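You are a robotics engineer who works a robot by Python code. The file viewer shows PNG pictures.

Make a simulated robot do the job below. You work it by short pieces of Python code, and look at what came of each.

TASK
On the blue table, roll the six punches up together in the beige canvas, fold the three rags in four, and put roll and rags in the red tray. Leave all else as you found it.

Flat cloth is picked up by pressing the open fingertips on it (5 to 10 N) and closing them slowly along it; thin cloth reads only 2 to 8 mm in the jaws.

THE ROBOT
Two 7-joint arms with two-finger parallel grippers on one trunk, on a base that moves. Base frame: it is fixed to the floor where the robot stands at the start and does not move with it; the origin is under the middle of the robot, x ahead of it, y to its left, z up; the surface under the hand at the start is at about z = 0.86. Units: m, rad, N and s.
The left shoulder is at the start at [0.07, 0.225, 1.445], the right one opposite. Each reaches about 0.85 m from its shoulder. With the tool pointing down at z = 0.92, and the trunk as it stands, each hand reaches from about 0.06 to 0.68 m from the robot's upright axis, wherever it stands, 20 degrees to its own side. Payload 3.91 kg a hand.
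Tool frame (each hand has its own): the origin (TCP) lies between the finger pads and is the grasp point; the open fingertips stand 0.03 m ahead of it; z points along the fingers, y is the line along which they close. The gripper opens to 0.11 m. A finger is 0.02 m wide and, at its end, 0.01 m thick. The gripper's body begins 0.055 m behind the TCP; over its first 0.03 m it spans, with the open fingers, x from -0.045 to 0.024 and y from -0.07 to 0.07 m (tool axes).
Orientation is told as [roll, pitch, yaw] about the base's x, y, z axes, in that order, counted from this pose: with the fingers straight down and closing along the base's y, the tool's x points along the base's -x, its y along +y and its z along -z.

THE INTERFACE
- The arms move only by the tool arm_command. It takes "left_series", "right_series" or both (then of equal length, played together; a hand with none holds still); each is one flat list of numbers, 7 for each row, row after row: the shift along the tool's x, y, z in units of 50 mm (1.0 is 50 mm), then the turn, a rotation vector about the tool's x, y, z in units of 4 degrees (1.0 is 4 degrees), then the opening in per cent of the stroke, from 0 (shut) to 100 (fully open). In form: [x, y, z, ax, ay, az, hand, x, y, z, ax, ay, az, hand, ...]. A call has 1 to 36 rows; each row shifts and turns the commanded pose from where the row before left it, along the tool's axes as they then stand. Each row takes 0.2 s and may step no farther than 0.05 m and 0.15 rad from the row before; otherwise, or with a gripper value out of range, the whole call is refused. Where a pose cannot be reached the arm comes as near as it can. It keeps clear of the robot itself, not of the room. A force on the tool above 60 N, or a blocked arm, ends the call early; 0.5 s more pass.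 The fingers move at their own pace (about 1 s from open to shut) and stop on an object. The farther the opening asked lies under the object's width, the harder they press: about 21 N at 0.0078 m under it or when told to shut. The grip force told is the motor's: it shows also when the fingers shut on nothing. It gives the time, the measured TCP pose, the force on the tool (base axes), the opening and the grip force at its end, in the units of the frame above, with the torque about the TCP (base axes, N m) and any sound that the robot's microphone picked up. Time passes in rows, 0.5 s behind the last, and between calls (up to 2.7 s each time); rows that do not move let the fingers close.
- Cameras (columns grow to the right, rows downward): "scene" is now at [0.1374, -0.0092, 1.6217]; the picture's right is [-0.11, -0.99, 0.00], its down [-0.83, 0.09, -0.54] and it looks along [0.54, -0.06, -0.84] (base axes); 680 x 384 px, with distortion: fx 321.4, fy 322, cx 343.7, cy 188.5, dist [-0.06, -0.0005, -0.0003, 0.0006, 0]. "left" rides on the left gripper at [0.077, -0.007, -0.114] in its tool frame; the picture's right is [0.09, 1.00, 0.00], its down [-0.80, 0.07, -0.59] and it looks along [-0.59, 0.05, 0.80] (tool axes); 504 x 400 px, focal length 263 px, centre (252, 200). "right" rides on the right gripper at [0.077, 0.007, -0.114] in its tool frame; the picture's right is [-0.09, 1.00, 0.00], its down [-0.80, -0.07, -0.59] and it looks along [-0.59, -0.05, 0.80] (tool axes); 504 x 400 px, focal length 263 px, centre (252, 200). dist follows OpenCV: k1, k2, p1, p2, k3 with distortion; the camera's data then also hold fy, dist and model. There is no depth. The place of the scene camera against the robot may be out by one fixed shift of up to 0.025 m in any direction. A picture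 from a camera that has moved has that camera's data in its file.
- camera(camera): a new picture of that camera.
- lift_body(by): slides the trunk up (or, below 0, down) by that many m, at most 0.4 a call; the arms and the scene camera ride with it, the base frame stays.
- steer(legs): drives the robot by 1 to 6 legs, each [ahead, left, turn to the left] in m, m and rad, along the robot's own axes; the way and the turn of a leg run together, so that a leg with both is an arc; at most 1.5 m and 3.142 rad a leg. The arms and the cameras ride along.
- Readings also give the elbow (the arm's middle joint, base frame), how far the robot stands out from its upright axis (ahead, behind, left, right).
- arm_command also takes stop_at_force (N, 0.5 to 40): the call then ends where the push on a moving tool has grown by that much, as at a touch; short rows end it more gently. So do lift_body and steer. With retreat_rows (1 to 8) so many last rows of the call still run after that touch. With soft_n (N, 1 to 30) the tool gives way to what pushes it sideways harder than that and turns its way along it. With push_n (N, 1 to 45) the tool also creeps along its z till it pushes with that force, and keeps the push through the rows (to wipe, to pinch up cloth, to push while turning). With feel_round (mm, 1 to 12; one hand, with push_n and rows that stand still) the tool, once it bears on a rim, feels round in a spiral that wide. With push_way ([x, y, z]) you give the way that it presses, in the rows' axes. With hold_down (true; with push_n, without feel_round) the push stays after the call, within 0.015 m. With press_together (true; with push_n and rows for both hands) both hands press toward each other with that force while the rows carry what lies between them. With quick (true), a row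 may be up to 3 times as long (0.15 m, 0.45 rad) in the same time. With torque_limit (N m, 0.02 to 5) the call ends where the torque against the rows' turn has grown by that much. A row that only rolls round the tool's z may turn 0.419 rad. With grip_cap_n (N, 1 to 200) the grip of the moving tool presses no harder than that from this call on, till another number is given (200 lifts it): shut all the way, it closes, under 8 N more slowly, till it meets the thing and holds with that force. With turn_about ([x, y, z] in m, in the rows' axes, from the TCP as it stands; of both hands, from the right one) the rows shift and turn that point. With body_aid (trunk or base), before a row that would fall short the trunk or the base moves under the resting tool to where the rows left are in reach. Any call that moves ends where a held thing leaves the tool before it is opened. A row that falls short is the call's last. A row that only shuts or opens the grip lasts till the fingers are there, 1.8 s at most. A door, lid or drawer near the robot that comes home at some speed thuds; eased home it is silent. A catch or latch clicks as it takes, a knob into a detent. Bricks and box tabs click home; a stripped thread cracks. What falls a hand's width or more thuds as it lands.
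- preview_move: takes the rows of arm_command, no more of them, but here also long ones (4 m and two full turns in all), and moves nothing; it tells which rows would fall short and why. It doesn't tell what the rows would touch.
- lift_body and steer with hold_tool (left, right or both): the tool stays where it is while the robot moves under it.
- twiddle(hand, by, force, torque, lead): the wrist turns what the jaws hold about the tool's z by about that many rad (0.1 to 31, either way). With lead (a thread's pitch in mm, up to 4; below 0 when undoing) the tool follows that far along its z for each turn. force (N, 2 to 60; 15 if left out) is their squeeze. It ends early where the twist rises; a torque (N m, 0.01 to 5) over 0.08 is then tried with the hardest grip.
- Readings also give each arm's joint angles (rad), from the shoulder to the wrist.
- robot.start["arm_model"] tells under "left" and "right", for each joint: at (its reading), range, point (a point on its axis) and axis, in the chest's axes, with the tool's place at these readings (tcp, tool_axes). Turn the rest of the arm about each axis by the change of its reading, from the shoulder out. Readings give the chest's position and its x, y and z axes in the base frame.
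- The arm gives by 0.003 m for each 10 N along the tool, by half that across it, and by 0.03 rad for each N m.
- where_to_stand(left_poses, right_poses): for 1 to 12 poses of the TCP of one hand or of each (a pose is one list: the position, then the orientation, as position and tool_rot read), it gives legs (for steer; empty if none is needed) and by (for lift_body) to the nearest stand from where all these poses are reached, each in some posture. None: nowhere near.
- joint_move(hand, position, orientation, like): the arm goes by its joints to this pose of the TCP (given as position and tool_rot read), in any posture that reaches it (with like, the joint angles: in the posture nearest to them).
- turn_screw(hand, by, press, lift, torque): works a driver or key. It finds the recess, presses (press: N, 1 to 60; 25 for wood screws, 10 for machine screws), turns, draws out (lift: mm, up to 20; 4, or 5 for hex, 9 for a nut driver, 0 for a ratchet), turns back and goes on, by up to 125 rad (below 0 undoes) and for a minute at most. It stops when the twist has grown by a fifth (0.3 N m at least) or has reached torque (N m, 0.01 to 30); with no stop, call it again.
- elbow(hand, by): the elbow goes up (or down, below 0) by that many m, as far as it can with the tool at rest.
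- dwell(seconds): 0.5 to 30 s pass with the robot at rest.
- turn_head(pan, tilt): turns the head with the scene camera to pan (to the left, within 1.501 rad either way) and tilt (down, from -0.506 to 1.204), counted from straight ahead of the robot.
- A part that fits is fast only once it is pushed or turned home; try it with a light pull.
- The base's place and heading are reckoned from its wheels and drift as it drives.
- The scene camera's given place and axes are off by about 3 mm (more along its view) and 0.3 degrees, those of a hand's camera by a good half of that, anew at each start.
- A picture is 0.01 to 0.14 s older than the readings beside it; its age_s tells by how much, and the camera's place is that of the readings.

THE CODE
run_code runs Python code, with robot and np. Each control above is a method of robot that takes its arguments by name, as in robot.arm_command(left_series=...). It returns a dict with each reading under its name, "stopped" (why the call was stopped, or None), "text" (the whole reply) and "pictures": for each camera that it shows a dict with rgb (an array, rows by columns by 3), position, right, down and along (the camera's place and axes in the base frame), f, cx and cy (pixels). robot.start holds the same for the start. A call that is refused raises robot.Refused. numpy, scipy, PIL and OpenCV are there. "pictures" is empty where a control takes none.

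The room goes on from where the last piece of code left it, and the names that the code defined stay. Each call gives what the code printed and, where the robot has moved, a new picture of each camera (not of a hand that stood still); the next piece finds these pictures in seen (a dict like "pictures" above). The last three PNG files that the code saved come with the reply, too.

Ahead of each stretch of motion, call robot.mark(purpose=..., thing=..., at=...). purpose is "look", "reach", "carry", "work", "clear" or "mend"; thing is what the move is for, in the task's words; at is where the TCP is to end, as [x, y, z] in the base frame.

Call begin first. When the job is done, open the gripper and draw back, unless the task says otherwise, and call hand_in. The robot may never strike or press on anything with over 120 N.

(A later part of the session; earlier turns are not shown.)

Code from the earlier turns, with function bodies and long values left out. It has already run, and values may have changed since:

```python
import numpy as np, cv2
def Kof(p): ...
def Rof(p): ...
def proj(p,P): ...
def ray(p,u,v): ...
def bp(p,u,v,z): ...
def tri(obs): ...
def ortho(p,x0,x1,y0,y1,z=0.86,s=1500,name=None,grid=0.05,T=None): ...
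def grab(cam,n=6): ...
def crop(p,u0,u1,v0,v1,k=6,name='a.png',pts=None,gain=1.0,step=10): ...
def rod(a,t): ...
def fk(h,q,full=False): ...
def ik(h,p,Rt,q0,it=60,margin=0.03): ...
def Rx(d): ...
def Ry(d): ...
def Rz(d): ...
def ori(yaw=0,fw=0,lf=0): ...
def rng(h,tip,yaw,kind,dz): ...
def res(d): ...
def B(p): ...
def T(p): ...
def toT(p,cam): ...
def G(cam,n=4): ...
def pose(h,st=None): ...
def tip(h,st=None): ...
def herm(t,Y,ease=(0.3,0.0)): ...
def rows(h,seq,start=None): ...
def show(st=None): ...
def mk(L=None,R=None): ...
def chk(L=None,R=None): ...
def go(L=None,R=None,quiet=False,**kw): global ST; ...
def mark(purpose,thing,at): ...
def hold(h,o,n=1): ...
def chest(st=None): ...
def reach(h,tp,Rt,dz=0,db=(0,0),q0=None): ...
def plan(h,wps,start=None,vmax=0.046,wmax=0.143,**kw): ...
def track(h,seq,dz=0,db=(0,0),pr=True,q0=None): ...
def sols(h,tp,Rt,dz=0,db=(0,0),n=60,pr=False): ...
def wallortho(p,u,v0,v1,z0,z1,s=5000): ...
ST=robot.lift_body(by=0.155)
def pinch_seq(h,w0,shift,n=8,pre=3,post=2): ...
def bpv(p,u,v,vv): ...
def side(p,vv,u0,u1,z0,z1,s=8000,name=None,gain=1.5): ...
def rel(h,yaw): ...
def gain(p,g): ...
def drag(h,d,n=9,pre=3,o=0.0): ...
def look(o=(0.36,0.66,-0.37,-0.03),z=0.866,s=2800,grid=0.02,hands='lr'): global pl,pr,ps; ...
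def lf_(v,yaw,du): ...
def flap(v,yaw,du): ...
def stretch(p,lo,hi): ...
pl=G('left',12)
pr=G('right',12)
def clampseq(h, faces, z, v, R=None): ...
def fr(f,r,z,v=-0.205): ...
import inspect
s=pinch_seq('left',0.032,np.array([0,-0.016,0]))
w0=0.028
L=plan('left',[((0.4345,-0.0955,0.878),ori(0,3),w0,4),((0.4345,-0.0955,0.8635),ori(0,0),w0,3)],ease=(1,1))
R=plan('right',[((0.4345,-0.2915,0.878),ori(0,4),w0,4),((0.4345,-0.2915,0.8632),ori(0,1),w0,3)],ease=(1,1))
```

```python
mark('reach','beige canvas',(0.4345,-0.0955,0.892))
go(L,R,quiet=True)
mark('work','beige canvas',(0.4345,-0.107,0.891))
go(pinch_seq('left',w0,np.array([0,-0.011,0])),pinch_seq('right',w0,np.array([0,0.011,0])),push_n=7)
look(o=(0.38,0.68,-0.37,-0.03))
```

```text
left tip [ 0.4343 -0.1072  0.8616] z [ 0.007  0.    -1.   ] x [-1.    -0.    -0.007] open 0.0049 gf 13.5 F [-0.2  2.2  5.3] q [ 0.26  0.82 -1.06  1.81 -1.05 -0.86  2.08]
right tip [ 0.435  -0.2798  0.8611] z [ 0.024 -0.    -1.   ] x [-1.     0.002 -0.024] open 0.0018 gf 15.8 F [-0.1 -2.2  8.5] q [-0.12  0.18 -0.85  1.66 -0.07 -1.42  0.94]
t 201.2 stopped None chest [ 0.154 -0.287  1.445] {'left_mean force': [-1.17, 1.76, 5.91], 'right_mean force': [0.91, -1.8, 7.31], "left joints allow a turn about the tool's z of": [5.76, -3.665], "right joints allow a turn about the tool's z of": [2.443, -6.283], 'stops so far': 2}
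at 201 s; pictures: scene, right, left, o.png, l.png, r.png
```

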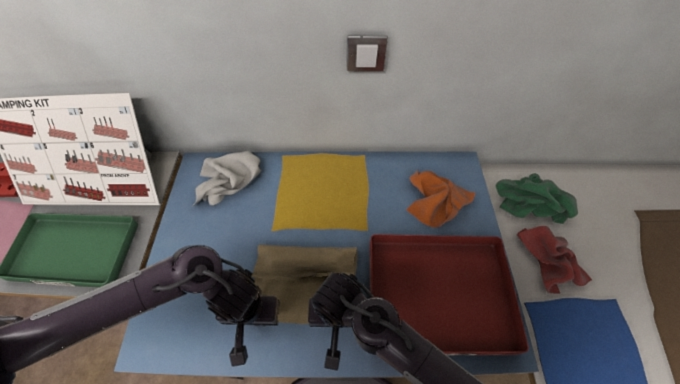

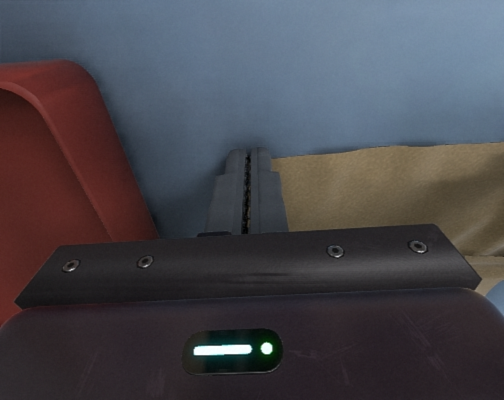

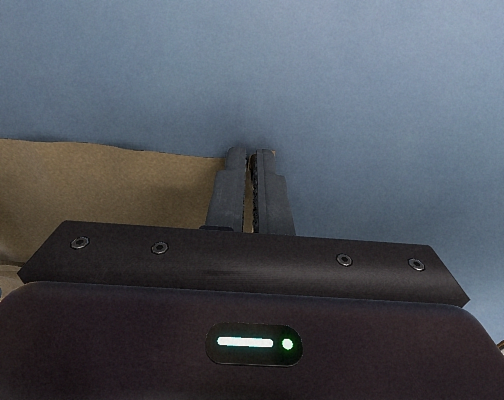

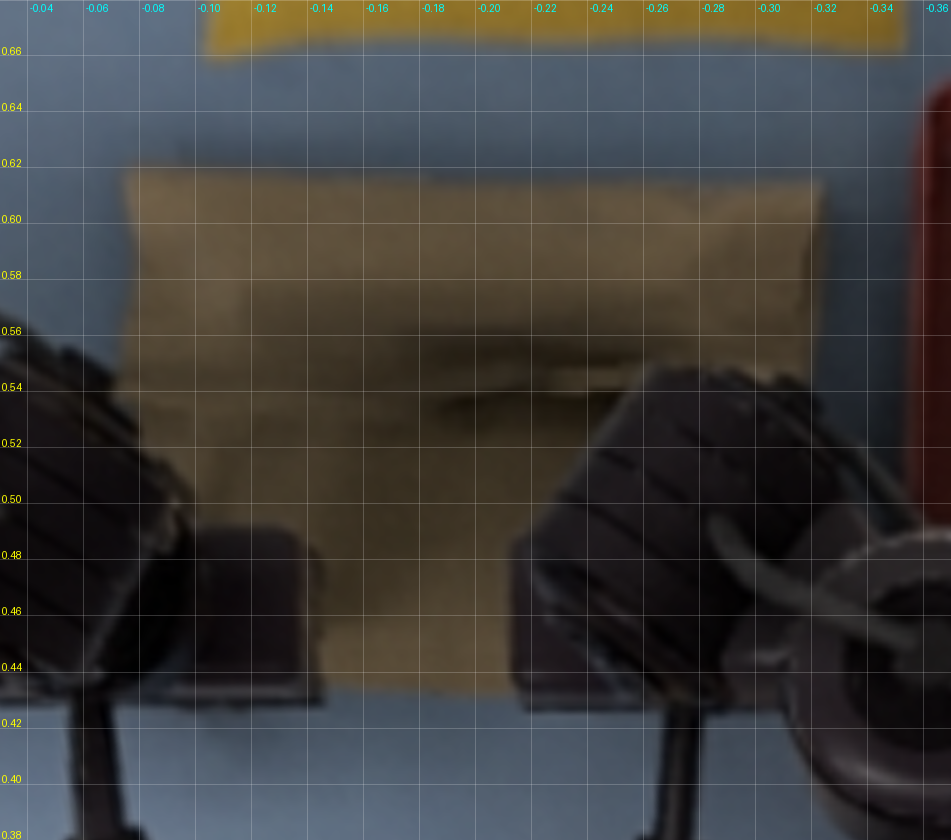

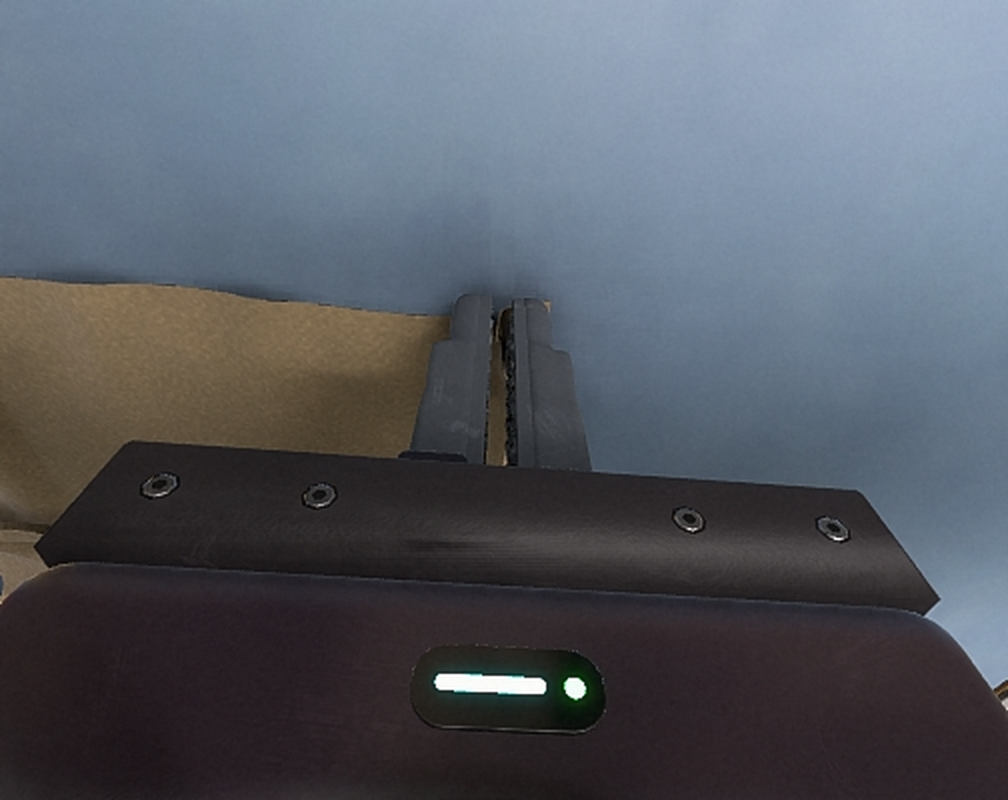

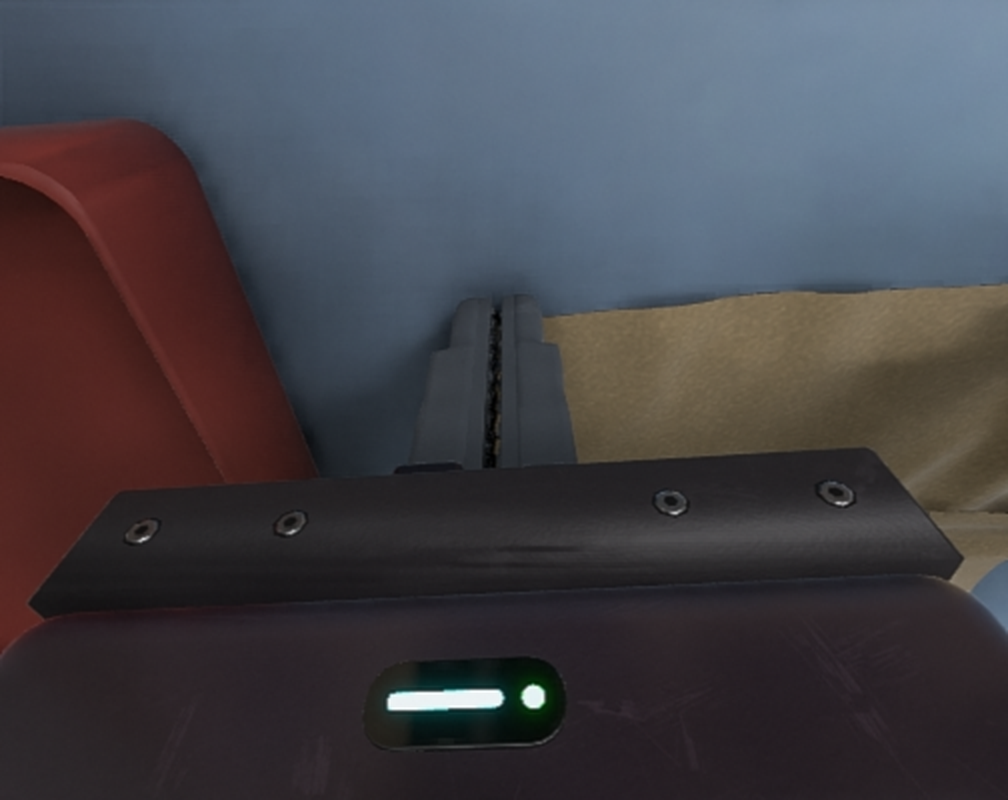

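```python
def over(v0,v1,f):
    return [((0.447,v0,0.895),ori(0,6*f),0.0,3),((0.492,v1,0.945),ori(0,16*f),0.0,4),((0.556,v1,0.968),ori(0,16*f),0.0,4),((0.620,v1,0.945),ori(0,6*f),0.0,4),((0.655,v1,0.897),ori(0,0),0.0,5)]
L=plan('left',over(-0.105,-0.101,0.6),ease=(1,1)); R=plan('right',over(-0.282,-0.286,1.0),ease=(1,1))
track('left',L);track('right',R); print(len(L),len(R))
print(chk(L,R)['text'])
```

```text
left min J6 -0.90 max err 0.2 last [ 0.74  0.45 -0.97  1.07 -1.29 -0.69  1.85  0.01]
right min J6 -1.56 max err 0.3 last [ 0.37 -0.16 -0.44  1.06 -0.17 -1.46  0.64  0.01]
20 20
left 20 rows; max step 0.020 m 0.035 rad
right 20 rows; max step 0.020 m 0.058 rad
every row is in reach
every row is in reach
at 201 s; pictures: scene
```

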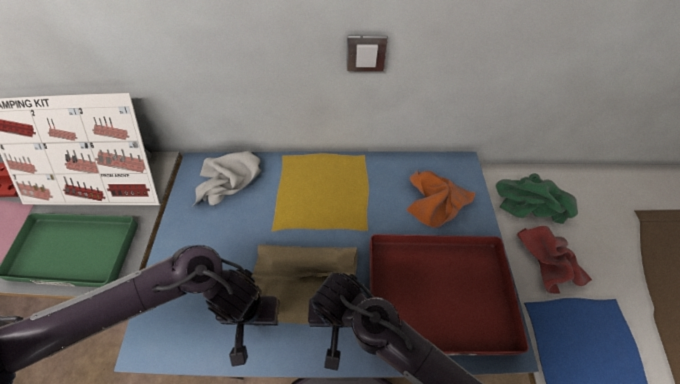

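```python
mark('work','beige canvas',(0.655,-0.101,0.927))
go(L,R)
look(o=(0.45,0.75,-0.37,-0.03))
```

```text
left tip [ 0.6553 -0.1014  0.8939] z [-0.007 -0.002 -1.   ] x [-1.    -0.002  0.007] open 0.0023 gf 8.9 F [ 0.  -4.8 -0.7] q [ 0.85  0.51 -1.21  1.12 -1.24 -0.53  1.98]
right tip [ 0.6558 -0.2848  0.8942] z [-0.007  0.005 -1.   ] x [-1.    -0.     0.007] open 0.002 gf 15.0 F [-0.4  3.1  0.7] q [ 0.38 -0.14 -0.43  1.07 -0.38 -1.45  0.83]
t 206.1 stopped None chest [ 0.159 -0.287  1.444] {"left joints allow a turn about the tool's z of": [5.585, -3.84], "right joints allow a turn about the tool's z of": [0.0, -5.934], 'stops so far': 2}
at 206 s; pictures: scene, right, left, o.png, l.png, r.png
```

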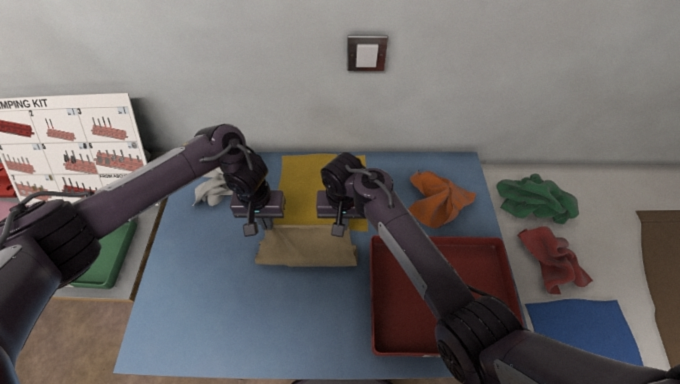

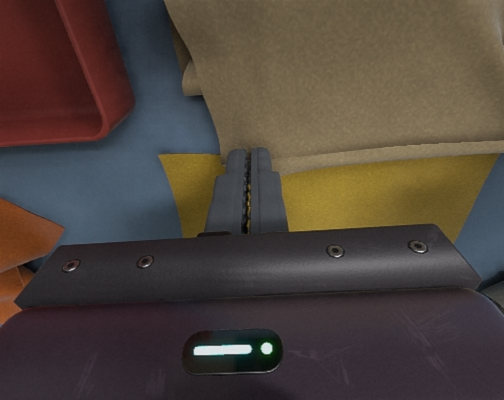

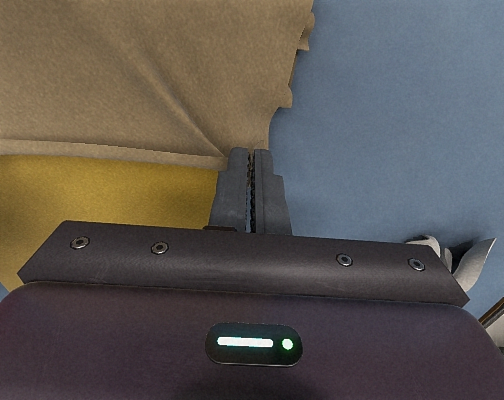

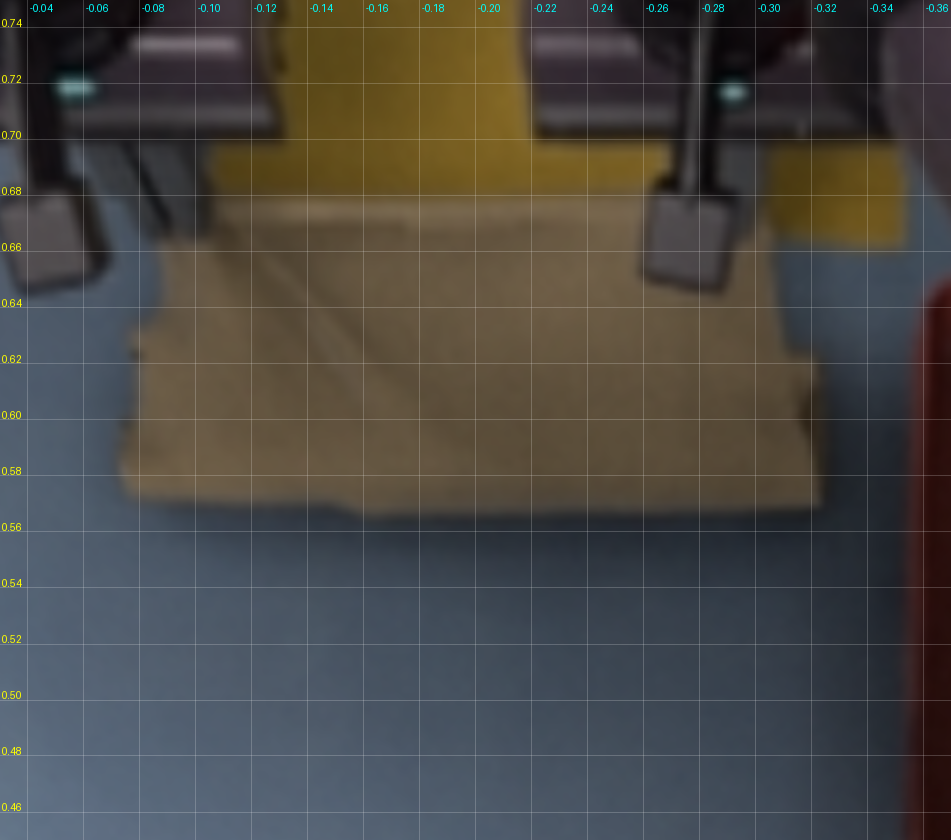

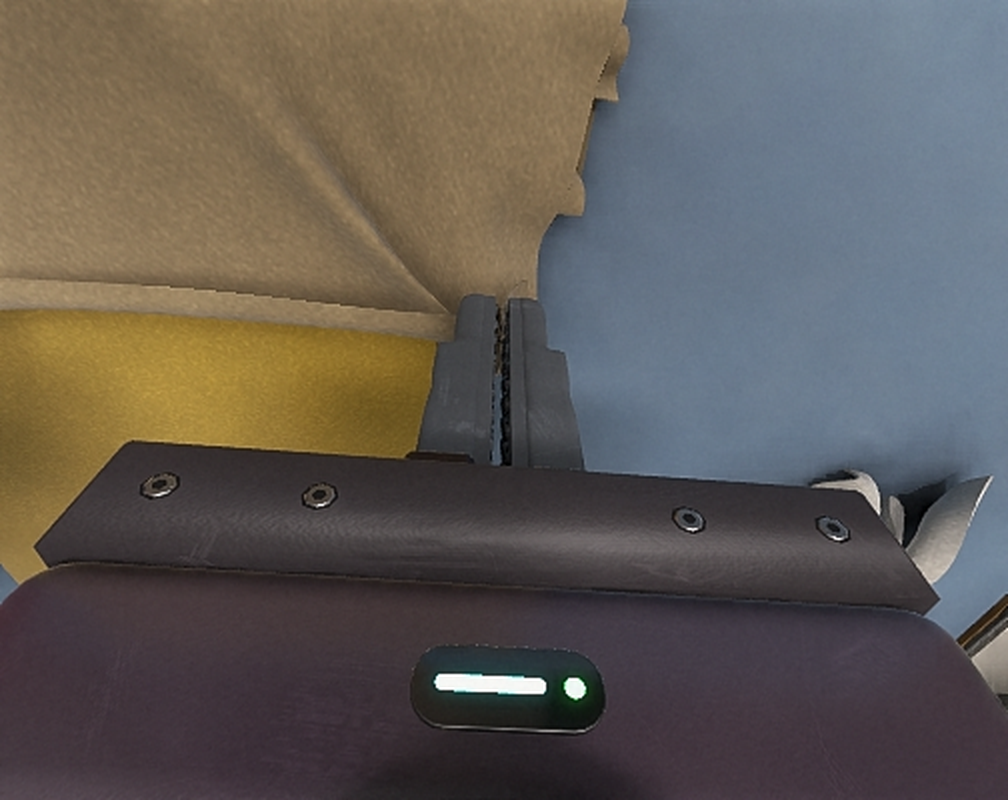

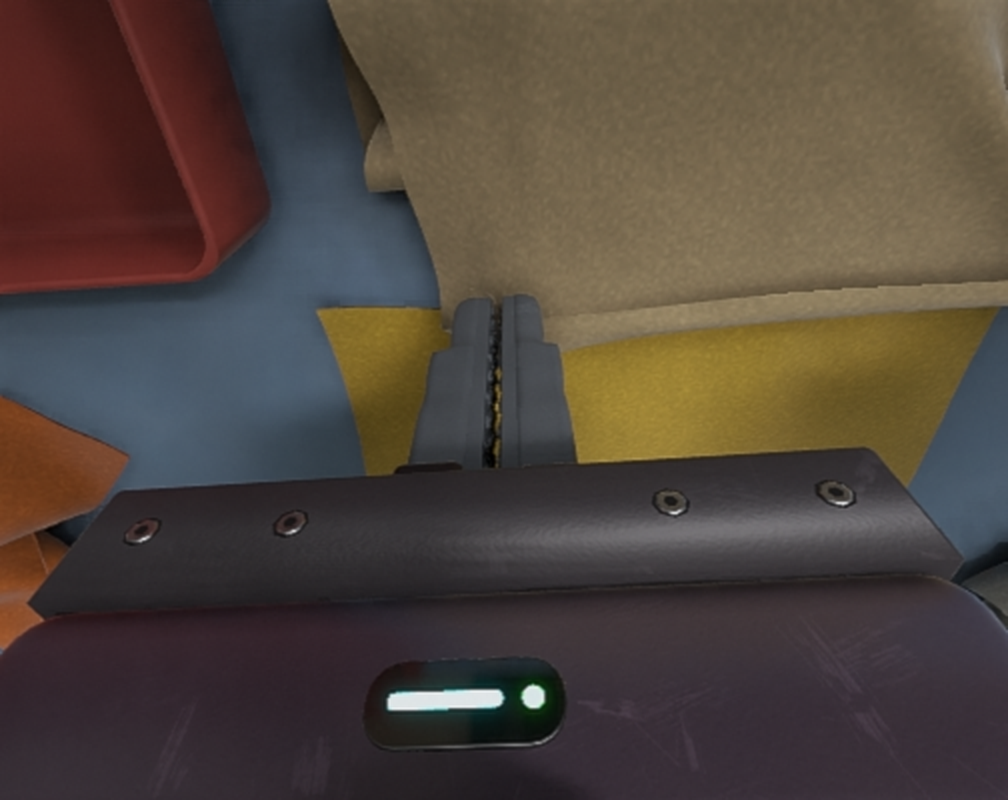

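```python
L=plan('left',[((0.647,-0.103,0.8655),ori(0,0),0.0,4),((0.647,-0.093,0.8648),None,0.026,3),((0.650,-0.093,0.92),None,0.03,4)],ease=(1,1))
R=plan('right',[((0.647,-0.283,0.8652),ori(0,0),0.0,4),((0.647,-0.293,0.8645),None,0.026,3),((0.650,-0.293,0.92),ori(0,6),0.03,4)],ease=(1,1))
track('left',L);track('right',R)
mark('clear','beige canvas',(0.65,-0.093,0.95))
go(L,R)
look(o=(0.45,0.75,-0.37,-0.03))
```

```text
left min J6 -0.53 max err 0.3 last [ 0.86  0.56 -1.18  1.22 -1.31 -0.53  2.04  0.  ]
right min J6 -1.47 max err 0.2 last [ 0.29 -0.06 -0.5   1.29 -0.37 -1.47  0.87  0.  ]
left tip [ 0.65   -0.0912  0.9194] z [ 0.002  0.003 -1.   ] x [-1.    -0.003 -0.002] open 0.0294 gf 0.0 F [-1.1 -1.1 -0.8] q [ 0.85  0.57 -1.17  1.23 -1.32 -0.55  2.04]
right tip [ 0.6488 -0.2941  0.9195] z [ 0.108 -0.003 -0.994] x [-0.994 -0.002 -0.108] open 0.0296 gf 0.0 F [-0.   0.2  0.4] q [ 0.28 -0.05 -0.51  1.31 -0.35 -1.47  0.86]
t 209.1 stopped None chest [ 0.158 -0.287  1.444] {"left joints allow a turn about the tool's z of": [5.585, -1.047], "right joints allow a turn about the tool's z of": [1.571, -6.109], 'stops so far': 2}
at 209 s; pictures: scene, right, left, o.png, l.png, r.png
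```

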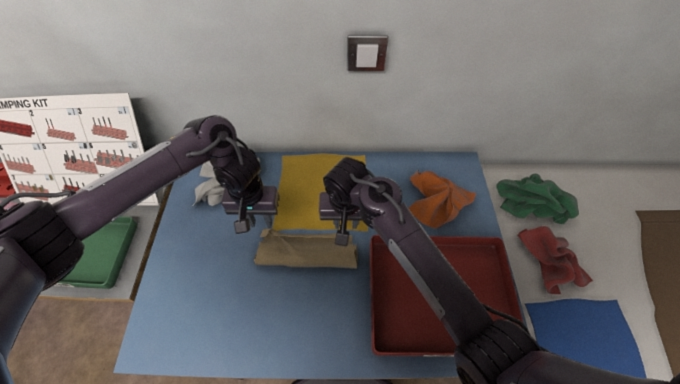

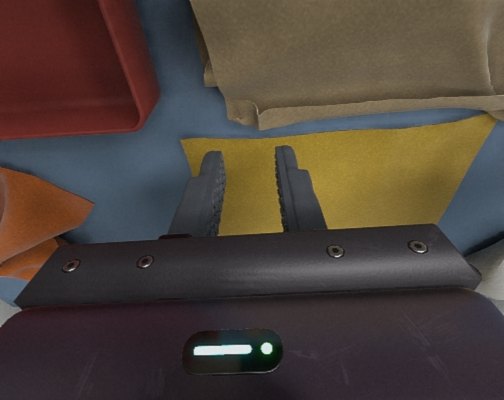

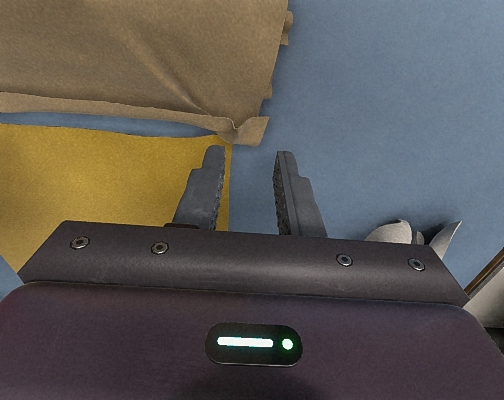

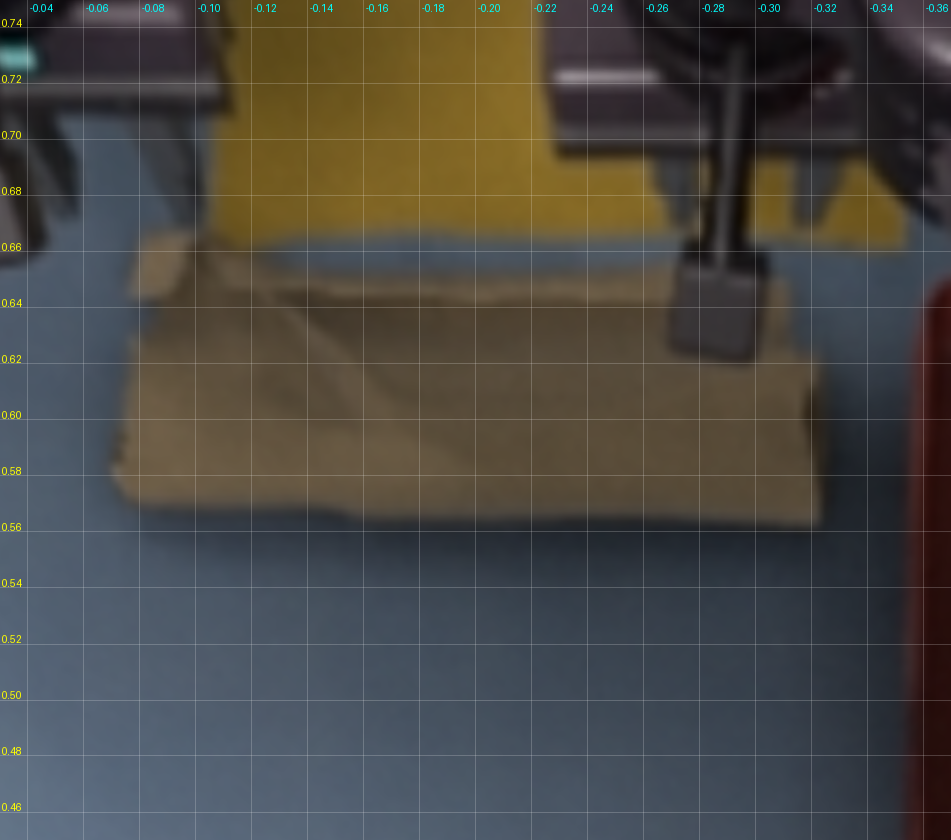

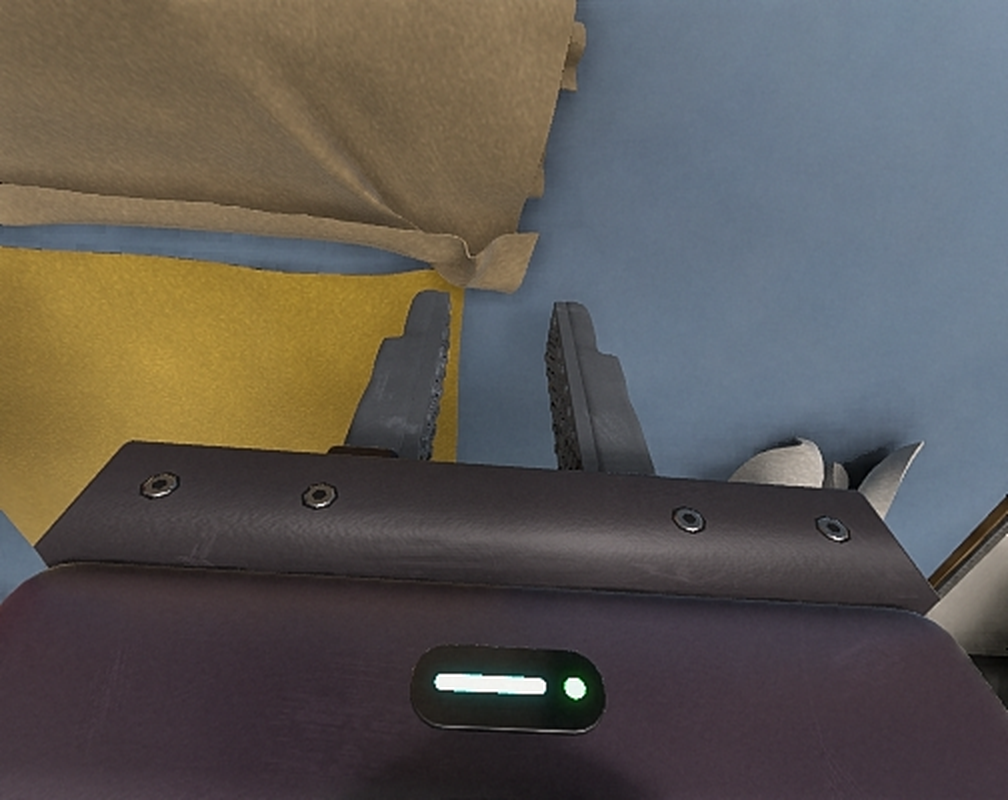

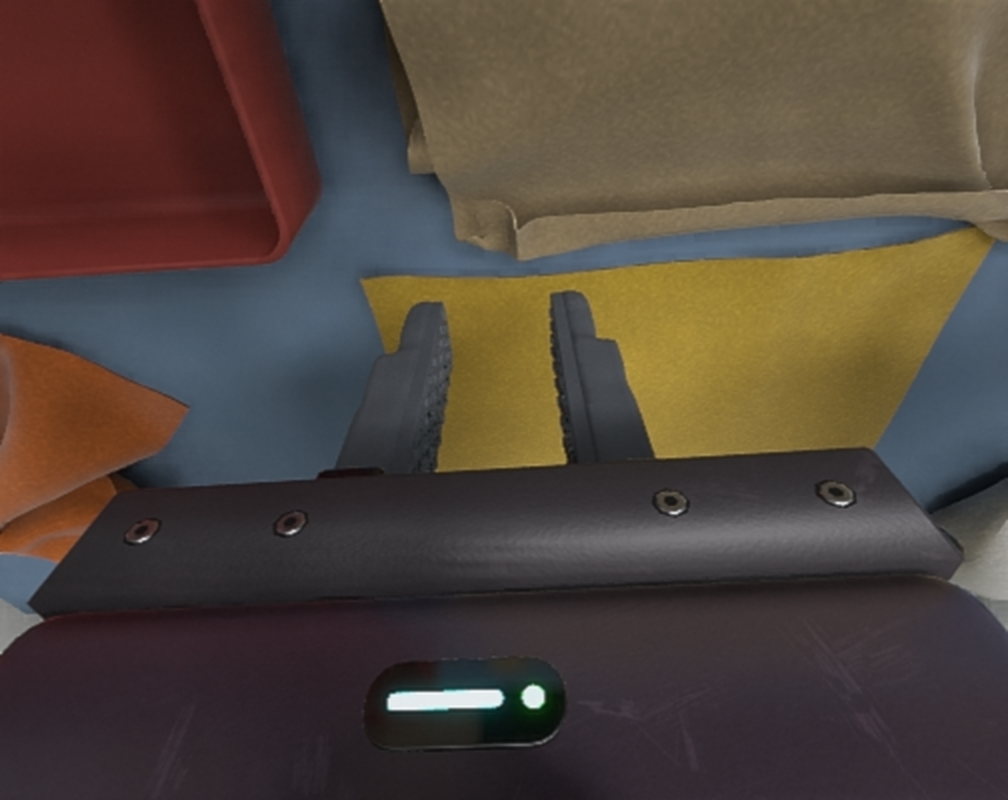

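```python
L=plan('left',[((0.60,-0.17,0.925),ori(-62,0),0.06,8),((0.587,-0.206,0.905),ori(-90,0),0.076,5)],ease=(1,1))
R=plan('right',[((0.68,-0.37,0.965),ori(60,14),0.03,8),((0.70,-0.385,0.975),ori(90,18),0.032,5)],ease=(1,1))
print(len(L),len(R))
track('left',L);track('right',R)
print(chk(L,R)['text'])
```

```text
14 13
left min J6 -0.54 max err 0.3 last [ 0.95  0.4  -1.5   1.36 -1.24 -0.51  0.84  0.18]
right min J6 -1.48 max err 0.0 last [ 0.44  0.25 -0.51  1.43 -1.07 -1.26 -0.02  0.01]
left 14 rows; max step 0.011 m 0.127 rad
right 14 rows; max step 0.013 m 0.138 rad
every row is in reach
every row is in reach
at 209 s; pictures: scene
```

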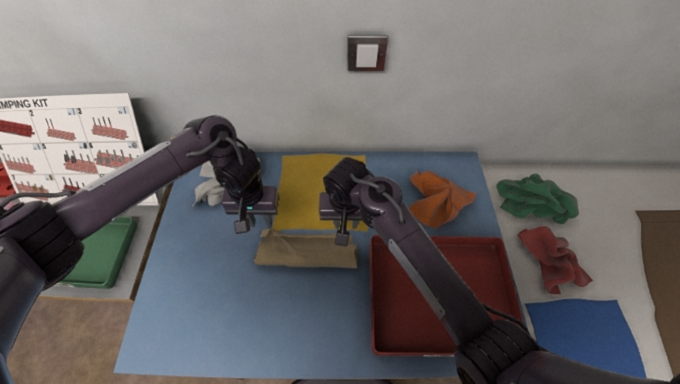

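```python
mark('reach','canvas roll',(0.587,-0.206,0.893))
go(L,R)
look(o=(0.45,0.75,-0.37,-0.03),hands='l')
for px in [(205,110),(205,140),(205,170)]: pass
ortho(pl,0.52,0.68,-0.24,-0.05,z=0.872,s=5000,name='r.png',grid=0.01)
```

```text
left tip [ 0.5863 -0.207   0.905 ] z [ 0.002 -0.002 -1.   ] x [ 0.     1.    -0.002] open 0.076 gf 0.0 F [ 0.2  0.8 -0.5] q [ 0.96  0.41 -1.53  1.38 -1.23 -0.5   0.87]
right tip [ 0.7001 -0.3861  0.9745] z [ 0.313  0.001 -0.95 ] x [-0.004 -1.    -0.002] open 0.0328 gf 0.0 F [ 1.3 -0.   1.2] q [ 0.44  0.26 -0.53  1.44 -1.08 -1.25  0.02]
t 212.4 stopped None chest [ 0.158 -0.288  1.444] {"left joints allow a turn about the tool's z of": [4.363, -2.443], "right joints allow a turn about the tool's z of": [4.189, -4.363], 'stops so far': 2}
at 212 s; pictures: scene, right, left, o.png, l.png, r.png
```

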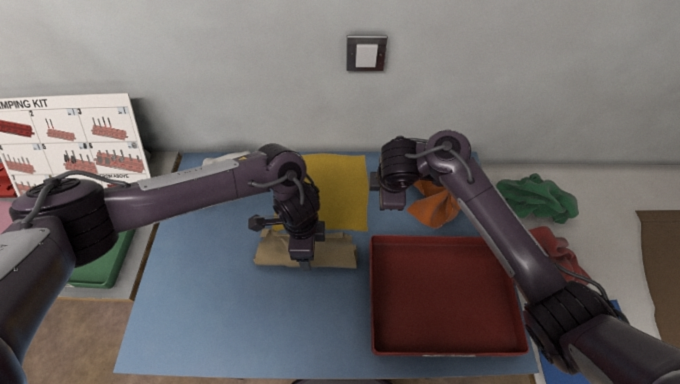

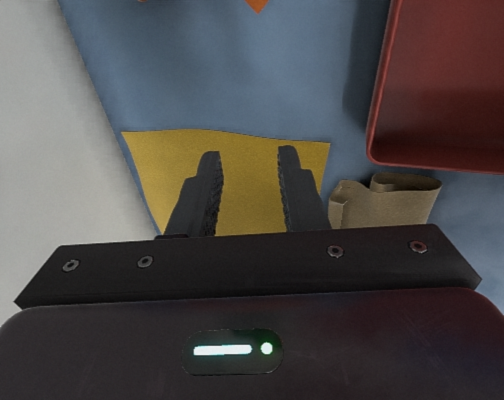

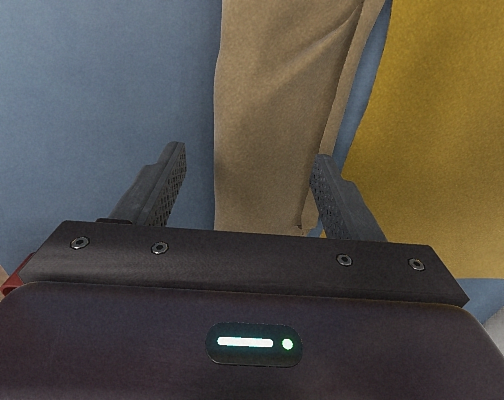

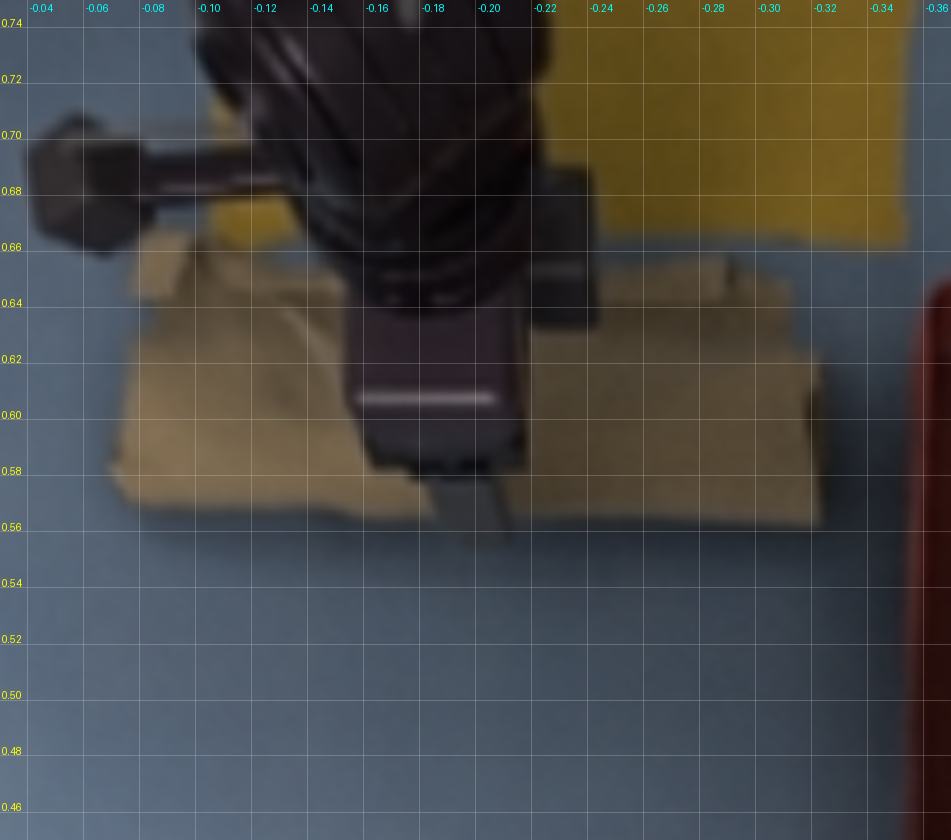

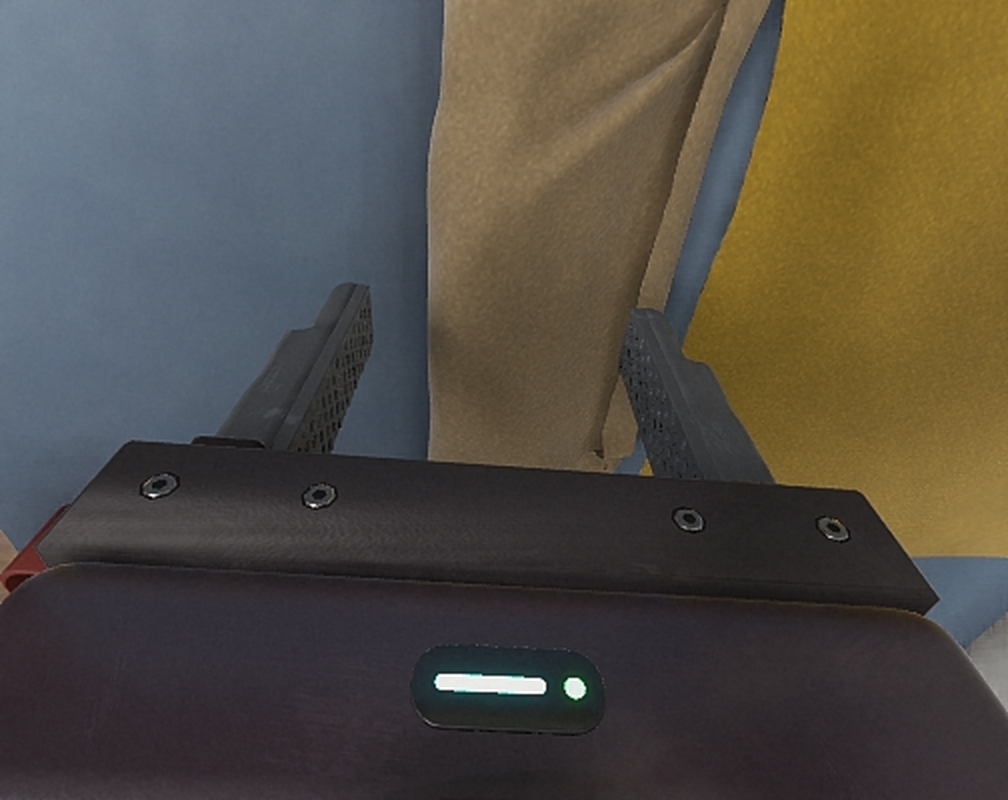

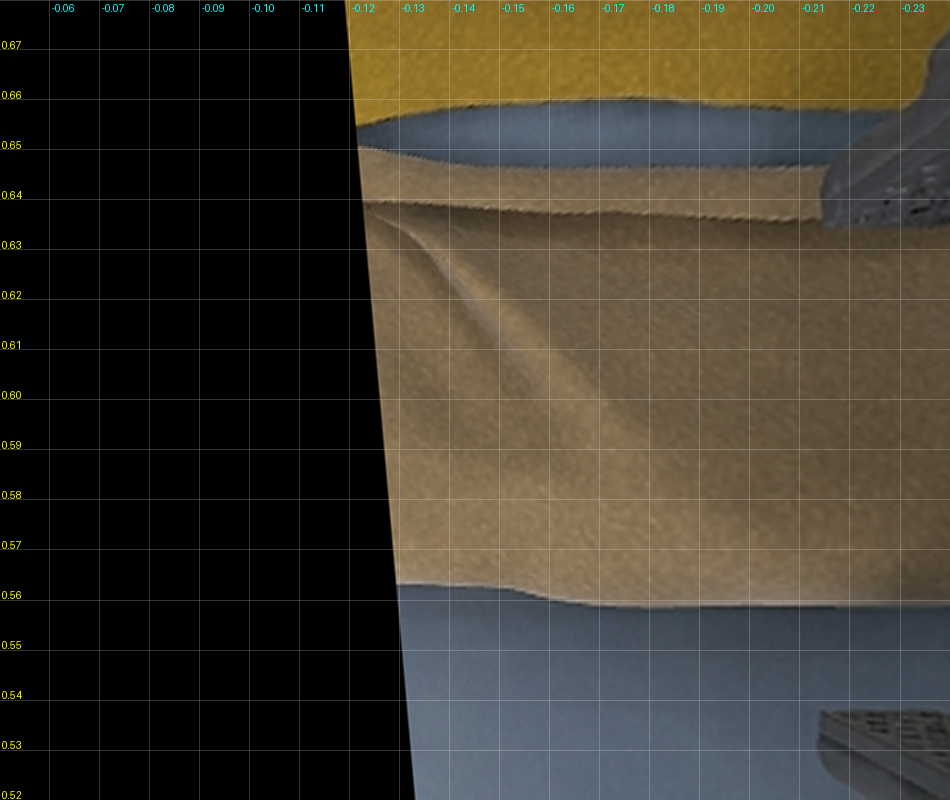

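```python
L=plan('left',[((0.5870,-0.206,0.8630),ori(-90,0),0.071,8)],ease=(0,1))
go(L,None,stop_at_force=6)
if ST['stopped'] is None:
    L=plan('left',[((0.5870,-0.206,0.8630),None,0.050,4),(None,None,0.030,2),(None,None,0.0,1),(None,None,0.0,2)],ease=(0,0))
    go(L,None)
look(o=(0.45,0.75,-0.37,-0.03),hands='l')
```

```text
left tip [ 0.5863 -0.205   0.8631] z [-0.002  0.    -1.   ] x [0.007 1.    0.   ] open 0.0699 gf 0.1 F [-0.9  0.8  0. ] q [ 0.92  0.37 -1.57  1.25 -1.12 -0.49  0.76]
right tip [ 0.7002 -0.3864  0.9743] z [ 0.313  0.    -0.95 ] x [-0.006 -1.    -0.002] open 0.0328 gf 0.2 F [ 1.1 -0.1  1.3] q [ 0.44  0.26 -0.53  1.44 -1.08 -1.25  0.02]
t 215.7 stopped None chest [ 0.158 -0.288  1.444] {"left joints allow a turn about the tool's z of": [4.363, -4.887], 'stops so far': 2}
left tip [ 0.5874 -0.2065  0.8626] z [ 0.002 -0.    -1.   ] x [0.007 1.    0.   ] open 0.0398 gf 21.0 F [-1.2 -1.5 -0.4] q [ 0.92  0.37 -1.57  1.25 -1.12 -0.49  0.75]
right tip [ 0.7001 -0.3865  0.9744] z [ 0.313  0.    -0.95 ] x [-0.006 -1.    -0.002] open 0.0328 gf 0.1 F [ 1.2 -0.   1.2] q [ 0.44  0.26 -0.53  1.44 -1.08 -1.25  0.02]
t 218.7 stopped None chest [ 0.158 -0.289  1.444] {'left_mean force': [-0.26, 0.07, -0.16], 'right_mean force': [1.04, 0.37, 1.22], "left joints allow a turn about the tool's z of": [4.363, -4.887], 'stops so far': 2}
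at 219 s; pictures: scene, left, o.png, l.png
```

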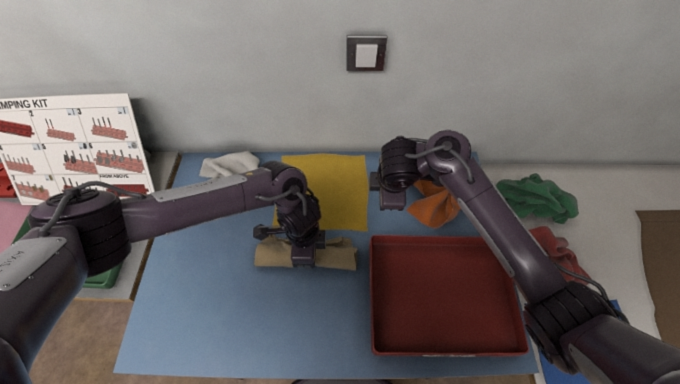

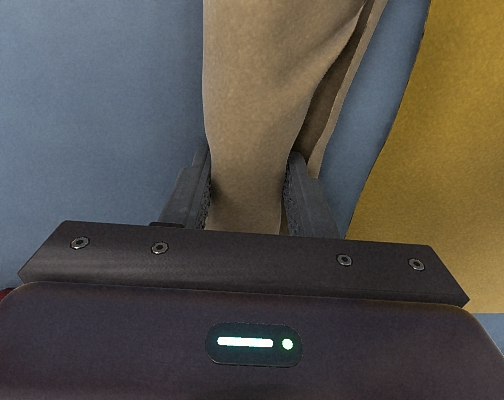

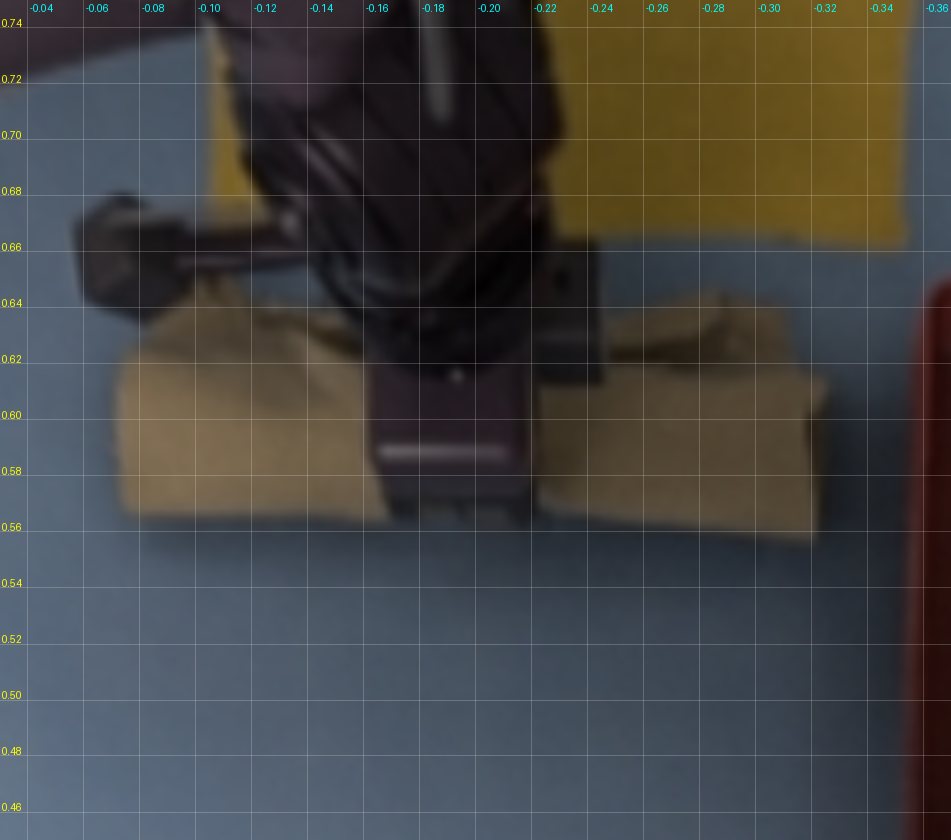

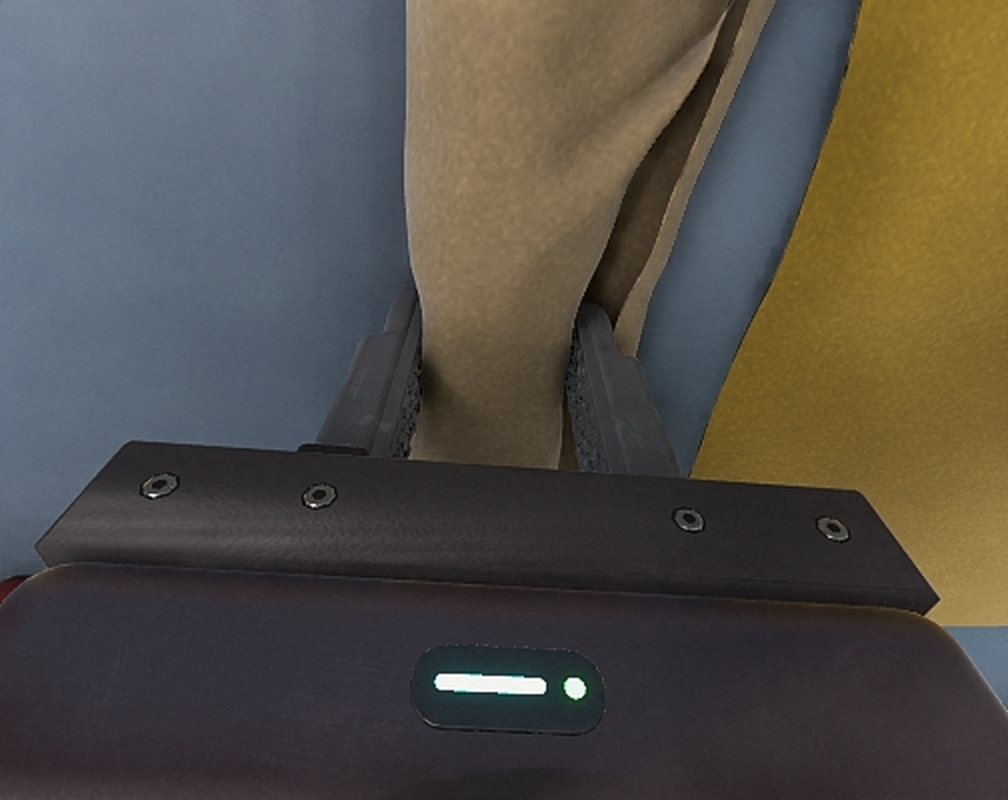

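```python
for u,v in [(0.36,-0.206),(0.36,-0.15),(0.36,-0.08),(0.40,-0.206)]:
  for fw in (-25,-12):
    L=plan('left',[((0.58,-0.206,0.91),None,0.0,4),((u,v,0.90),ori(-90,fw),0.0,10),((u+0.035,v,0.872),None,0.0,4)],ease=(1,1))
    print(u,v,fw,end=' '); track('left',L)
L=plan('left',[((0.58,-0.206,0.91),None,0.0,4),((0.36,-0.206,0.90),ori(-90,-25),0.0,10),((0.395,-0.206,0.872),None,0.0,4)],ease=(1,1))
print(chk(L,None)['text'])
```

```text
0.36 -0.206 -25 left min J6 -0.51 max err 0.3 last [ 0.77  0.42 -1.56  1.46 -1.39 -0.31  1.    0.  ]
0.36 -0.206 -12 left min J6 -0.61 max err 0.3 last [ 0.74  0.51 -1.6   1.68 -1.26 -0.57  1.08  0.27]
0.36 -0.15 -25 left min J6 -0.51 max err 0.3 last [ 0.77  0.58 -1.55  1.54 -1.37 -0.3   0.92  0.29]
0.36 -0.15 -12 left min J6 -0.59 max err 0.3 last [ 0.74  0.69 -1.6   1.76 -1.21 -0.54  0.97  0.24]
0.36 -0.08 -25 left min J6 -0.51 max err 0.3 last [ 0.77  0.76 -1.56  1.59 -1.33 -0.27  0.79  0.27]
0.36 -0.08 -12 left min J6 -0.54 max err 0.3 last [ 0.73  0.89 -1.6   1.81 -1.12 -0.49  0.81  0.22]
0.4 -0.206 -25 left min J6 -0.51 max err 0.3 last [ 0.84  0.37 -1.58  1.32 -1.39 -0.24  0.94  0.01]
0.4 -0.206 -12 left min J6 -0.54 max err 0.3 last [ 0.79  0.48 -1.57  1.57 -1.28 -0.5   1.02  0.29]
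left 18 rows; max step 0.030 m 0.065 rad
every row is in reach
every row is in reach
at 219 s; pictures: scene
```

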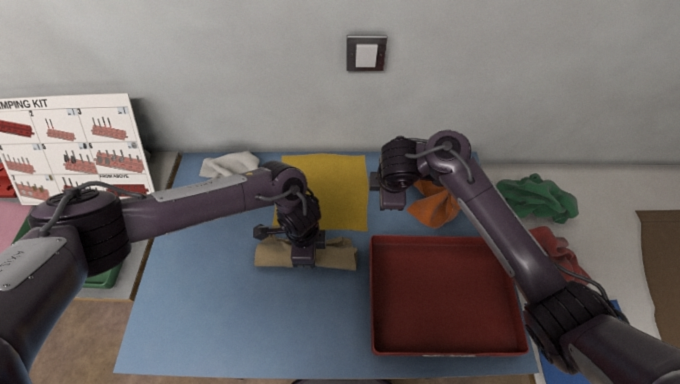

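```python
mark('carry','canvas roll',(0.385,-0.206,0.893))
L=plan('left',[((0.583,-0.206,0.885),ori(-90,-3),0.0,4),((0.565,-0.206,0.912),ori(-90,-12),0.0,5)],ease=(1,1))
go(L,None)
look(o=(0.45,0.75,-0.37,-0.03),z=0.925)
crop(pr,320,480,140,240,k=6,name='r.png',gain=1.5)
```

```text
left tip [ 0.5647 -0.2061  0.9122] z [-0.211 -0.    -0.977] x [-0.002  1.    -0.   ] open 0.0369 gf 20.2 F [ 1.7 -0.3 -8.1] q [ 1.04  0.34 -1.59  1.25 -1.35 -0.25  0.89]
right tip [ 0.7003 -0.3865  0.974 ] z [ 0.313  0.001 -0.95 ] x [-0.004 -1.    -0.002] open 0.0328 gf 0.0 F [1.  0.1 1.3] q [ 0.44  0.26 -0.53  1.45 -1.09 -1.25  0.02]
t 221.0 stopped None chest [ 0.159 -0.288  1.444] {"left joints allow a turn about the tool's z of": [4.363, -2.094], 'stops so far': 2}
at 223 s; pictures: scene, left, o.png, l.png, r.png
```

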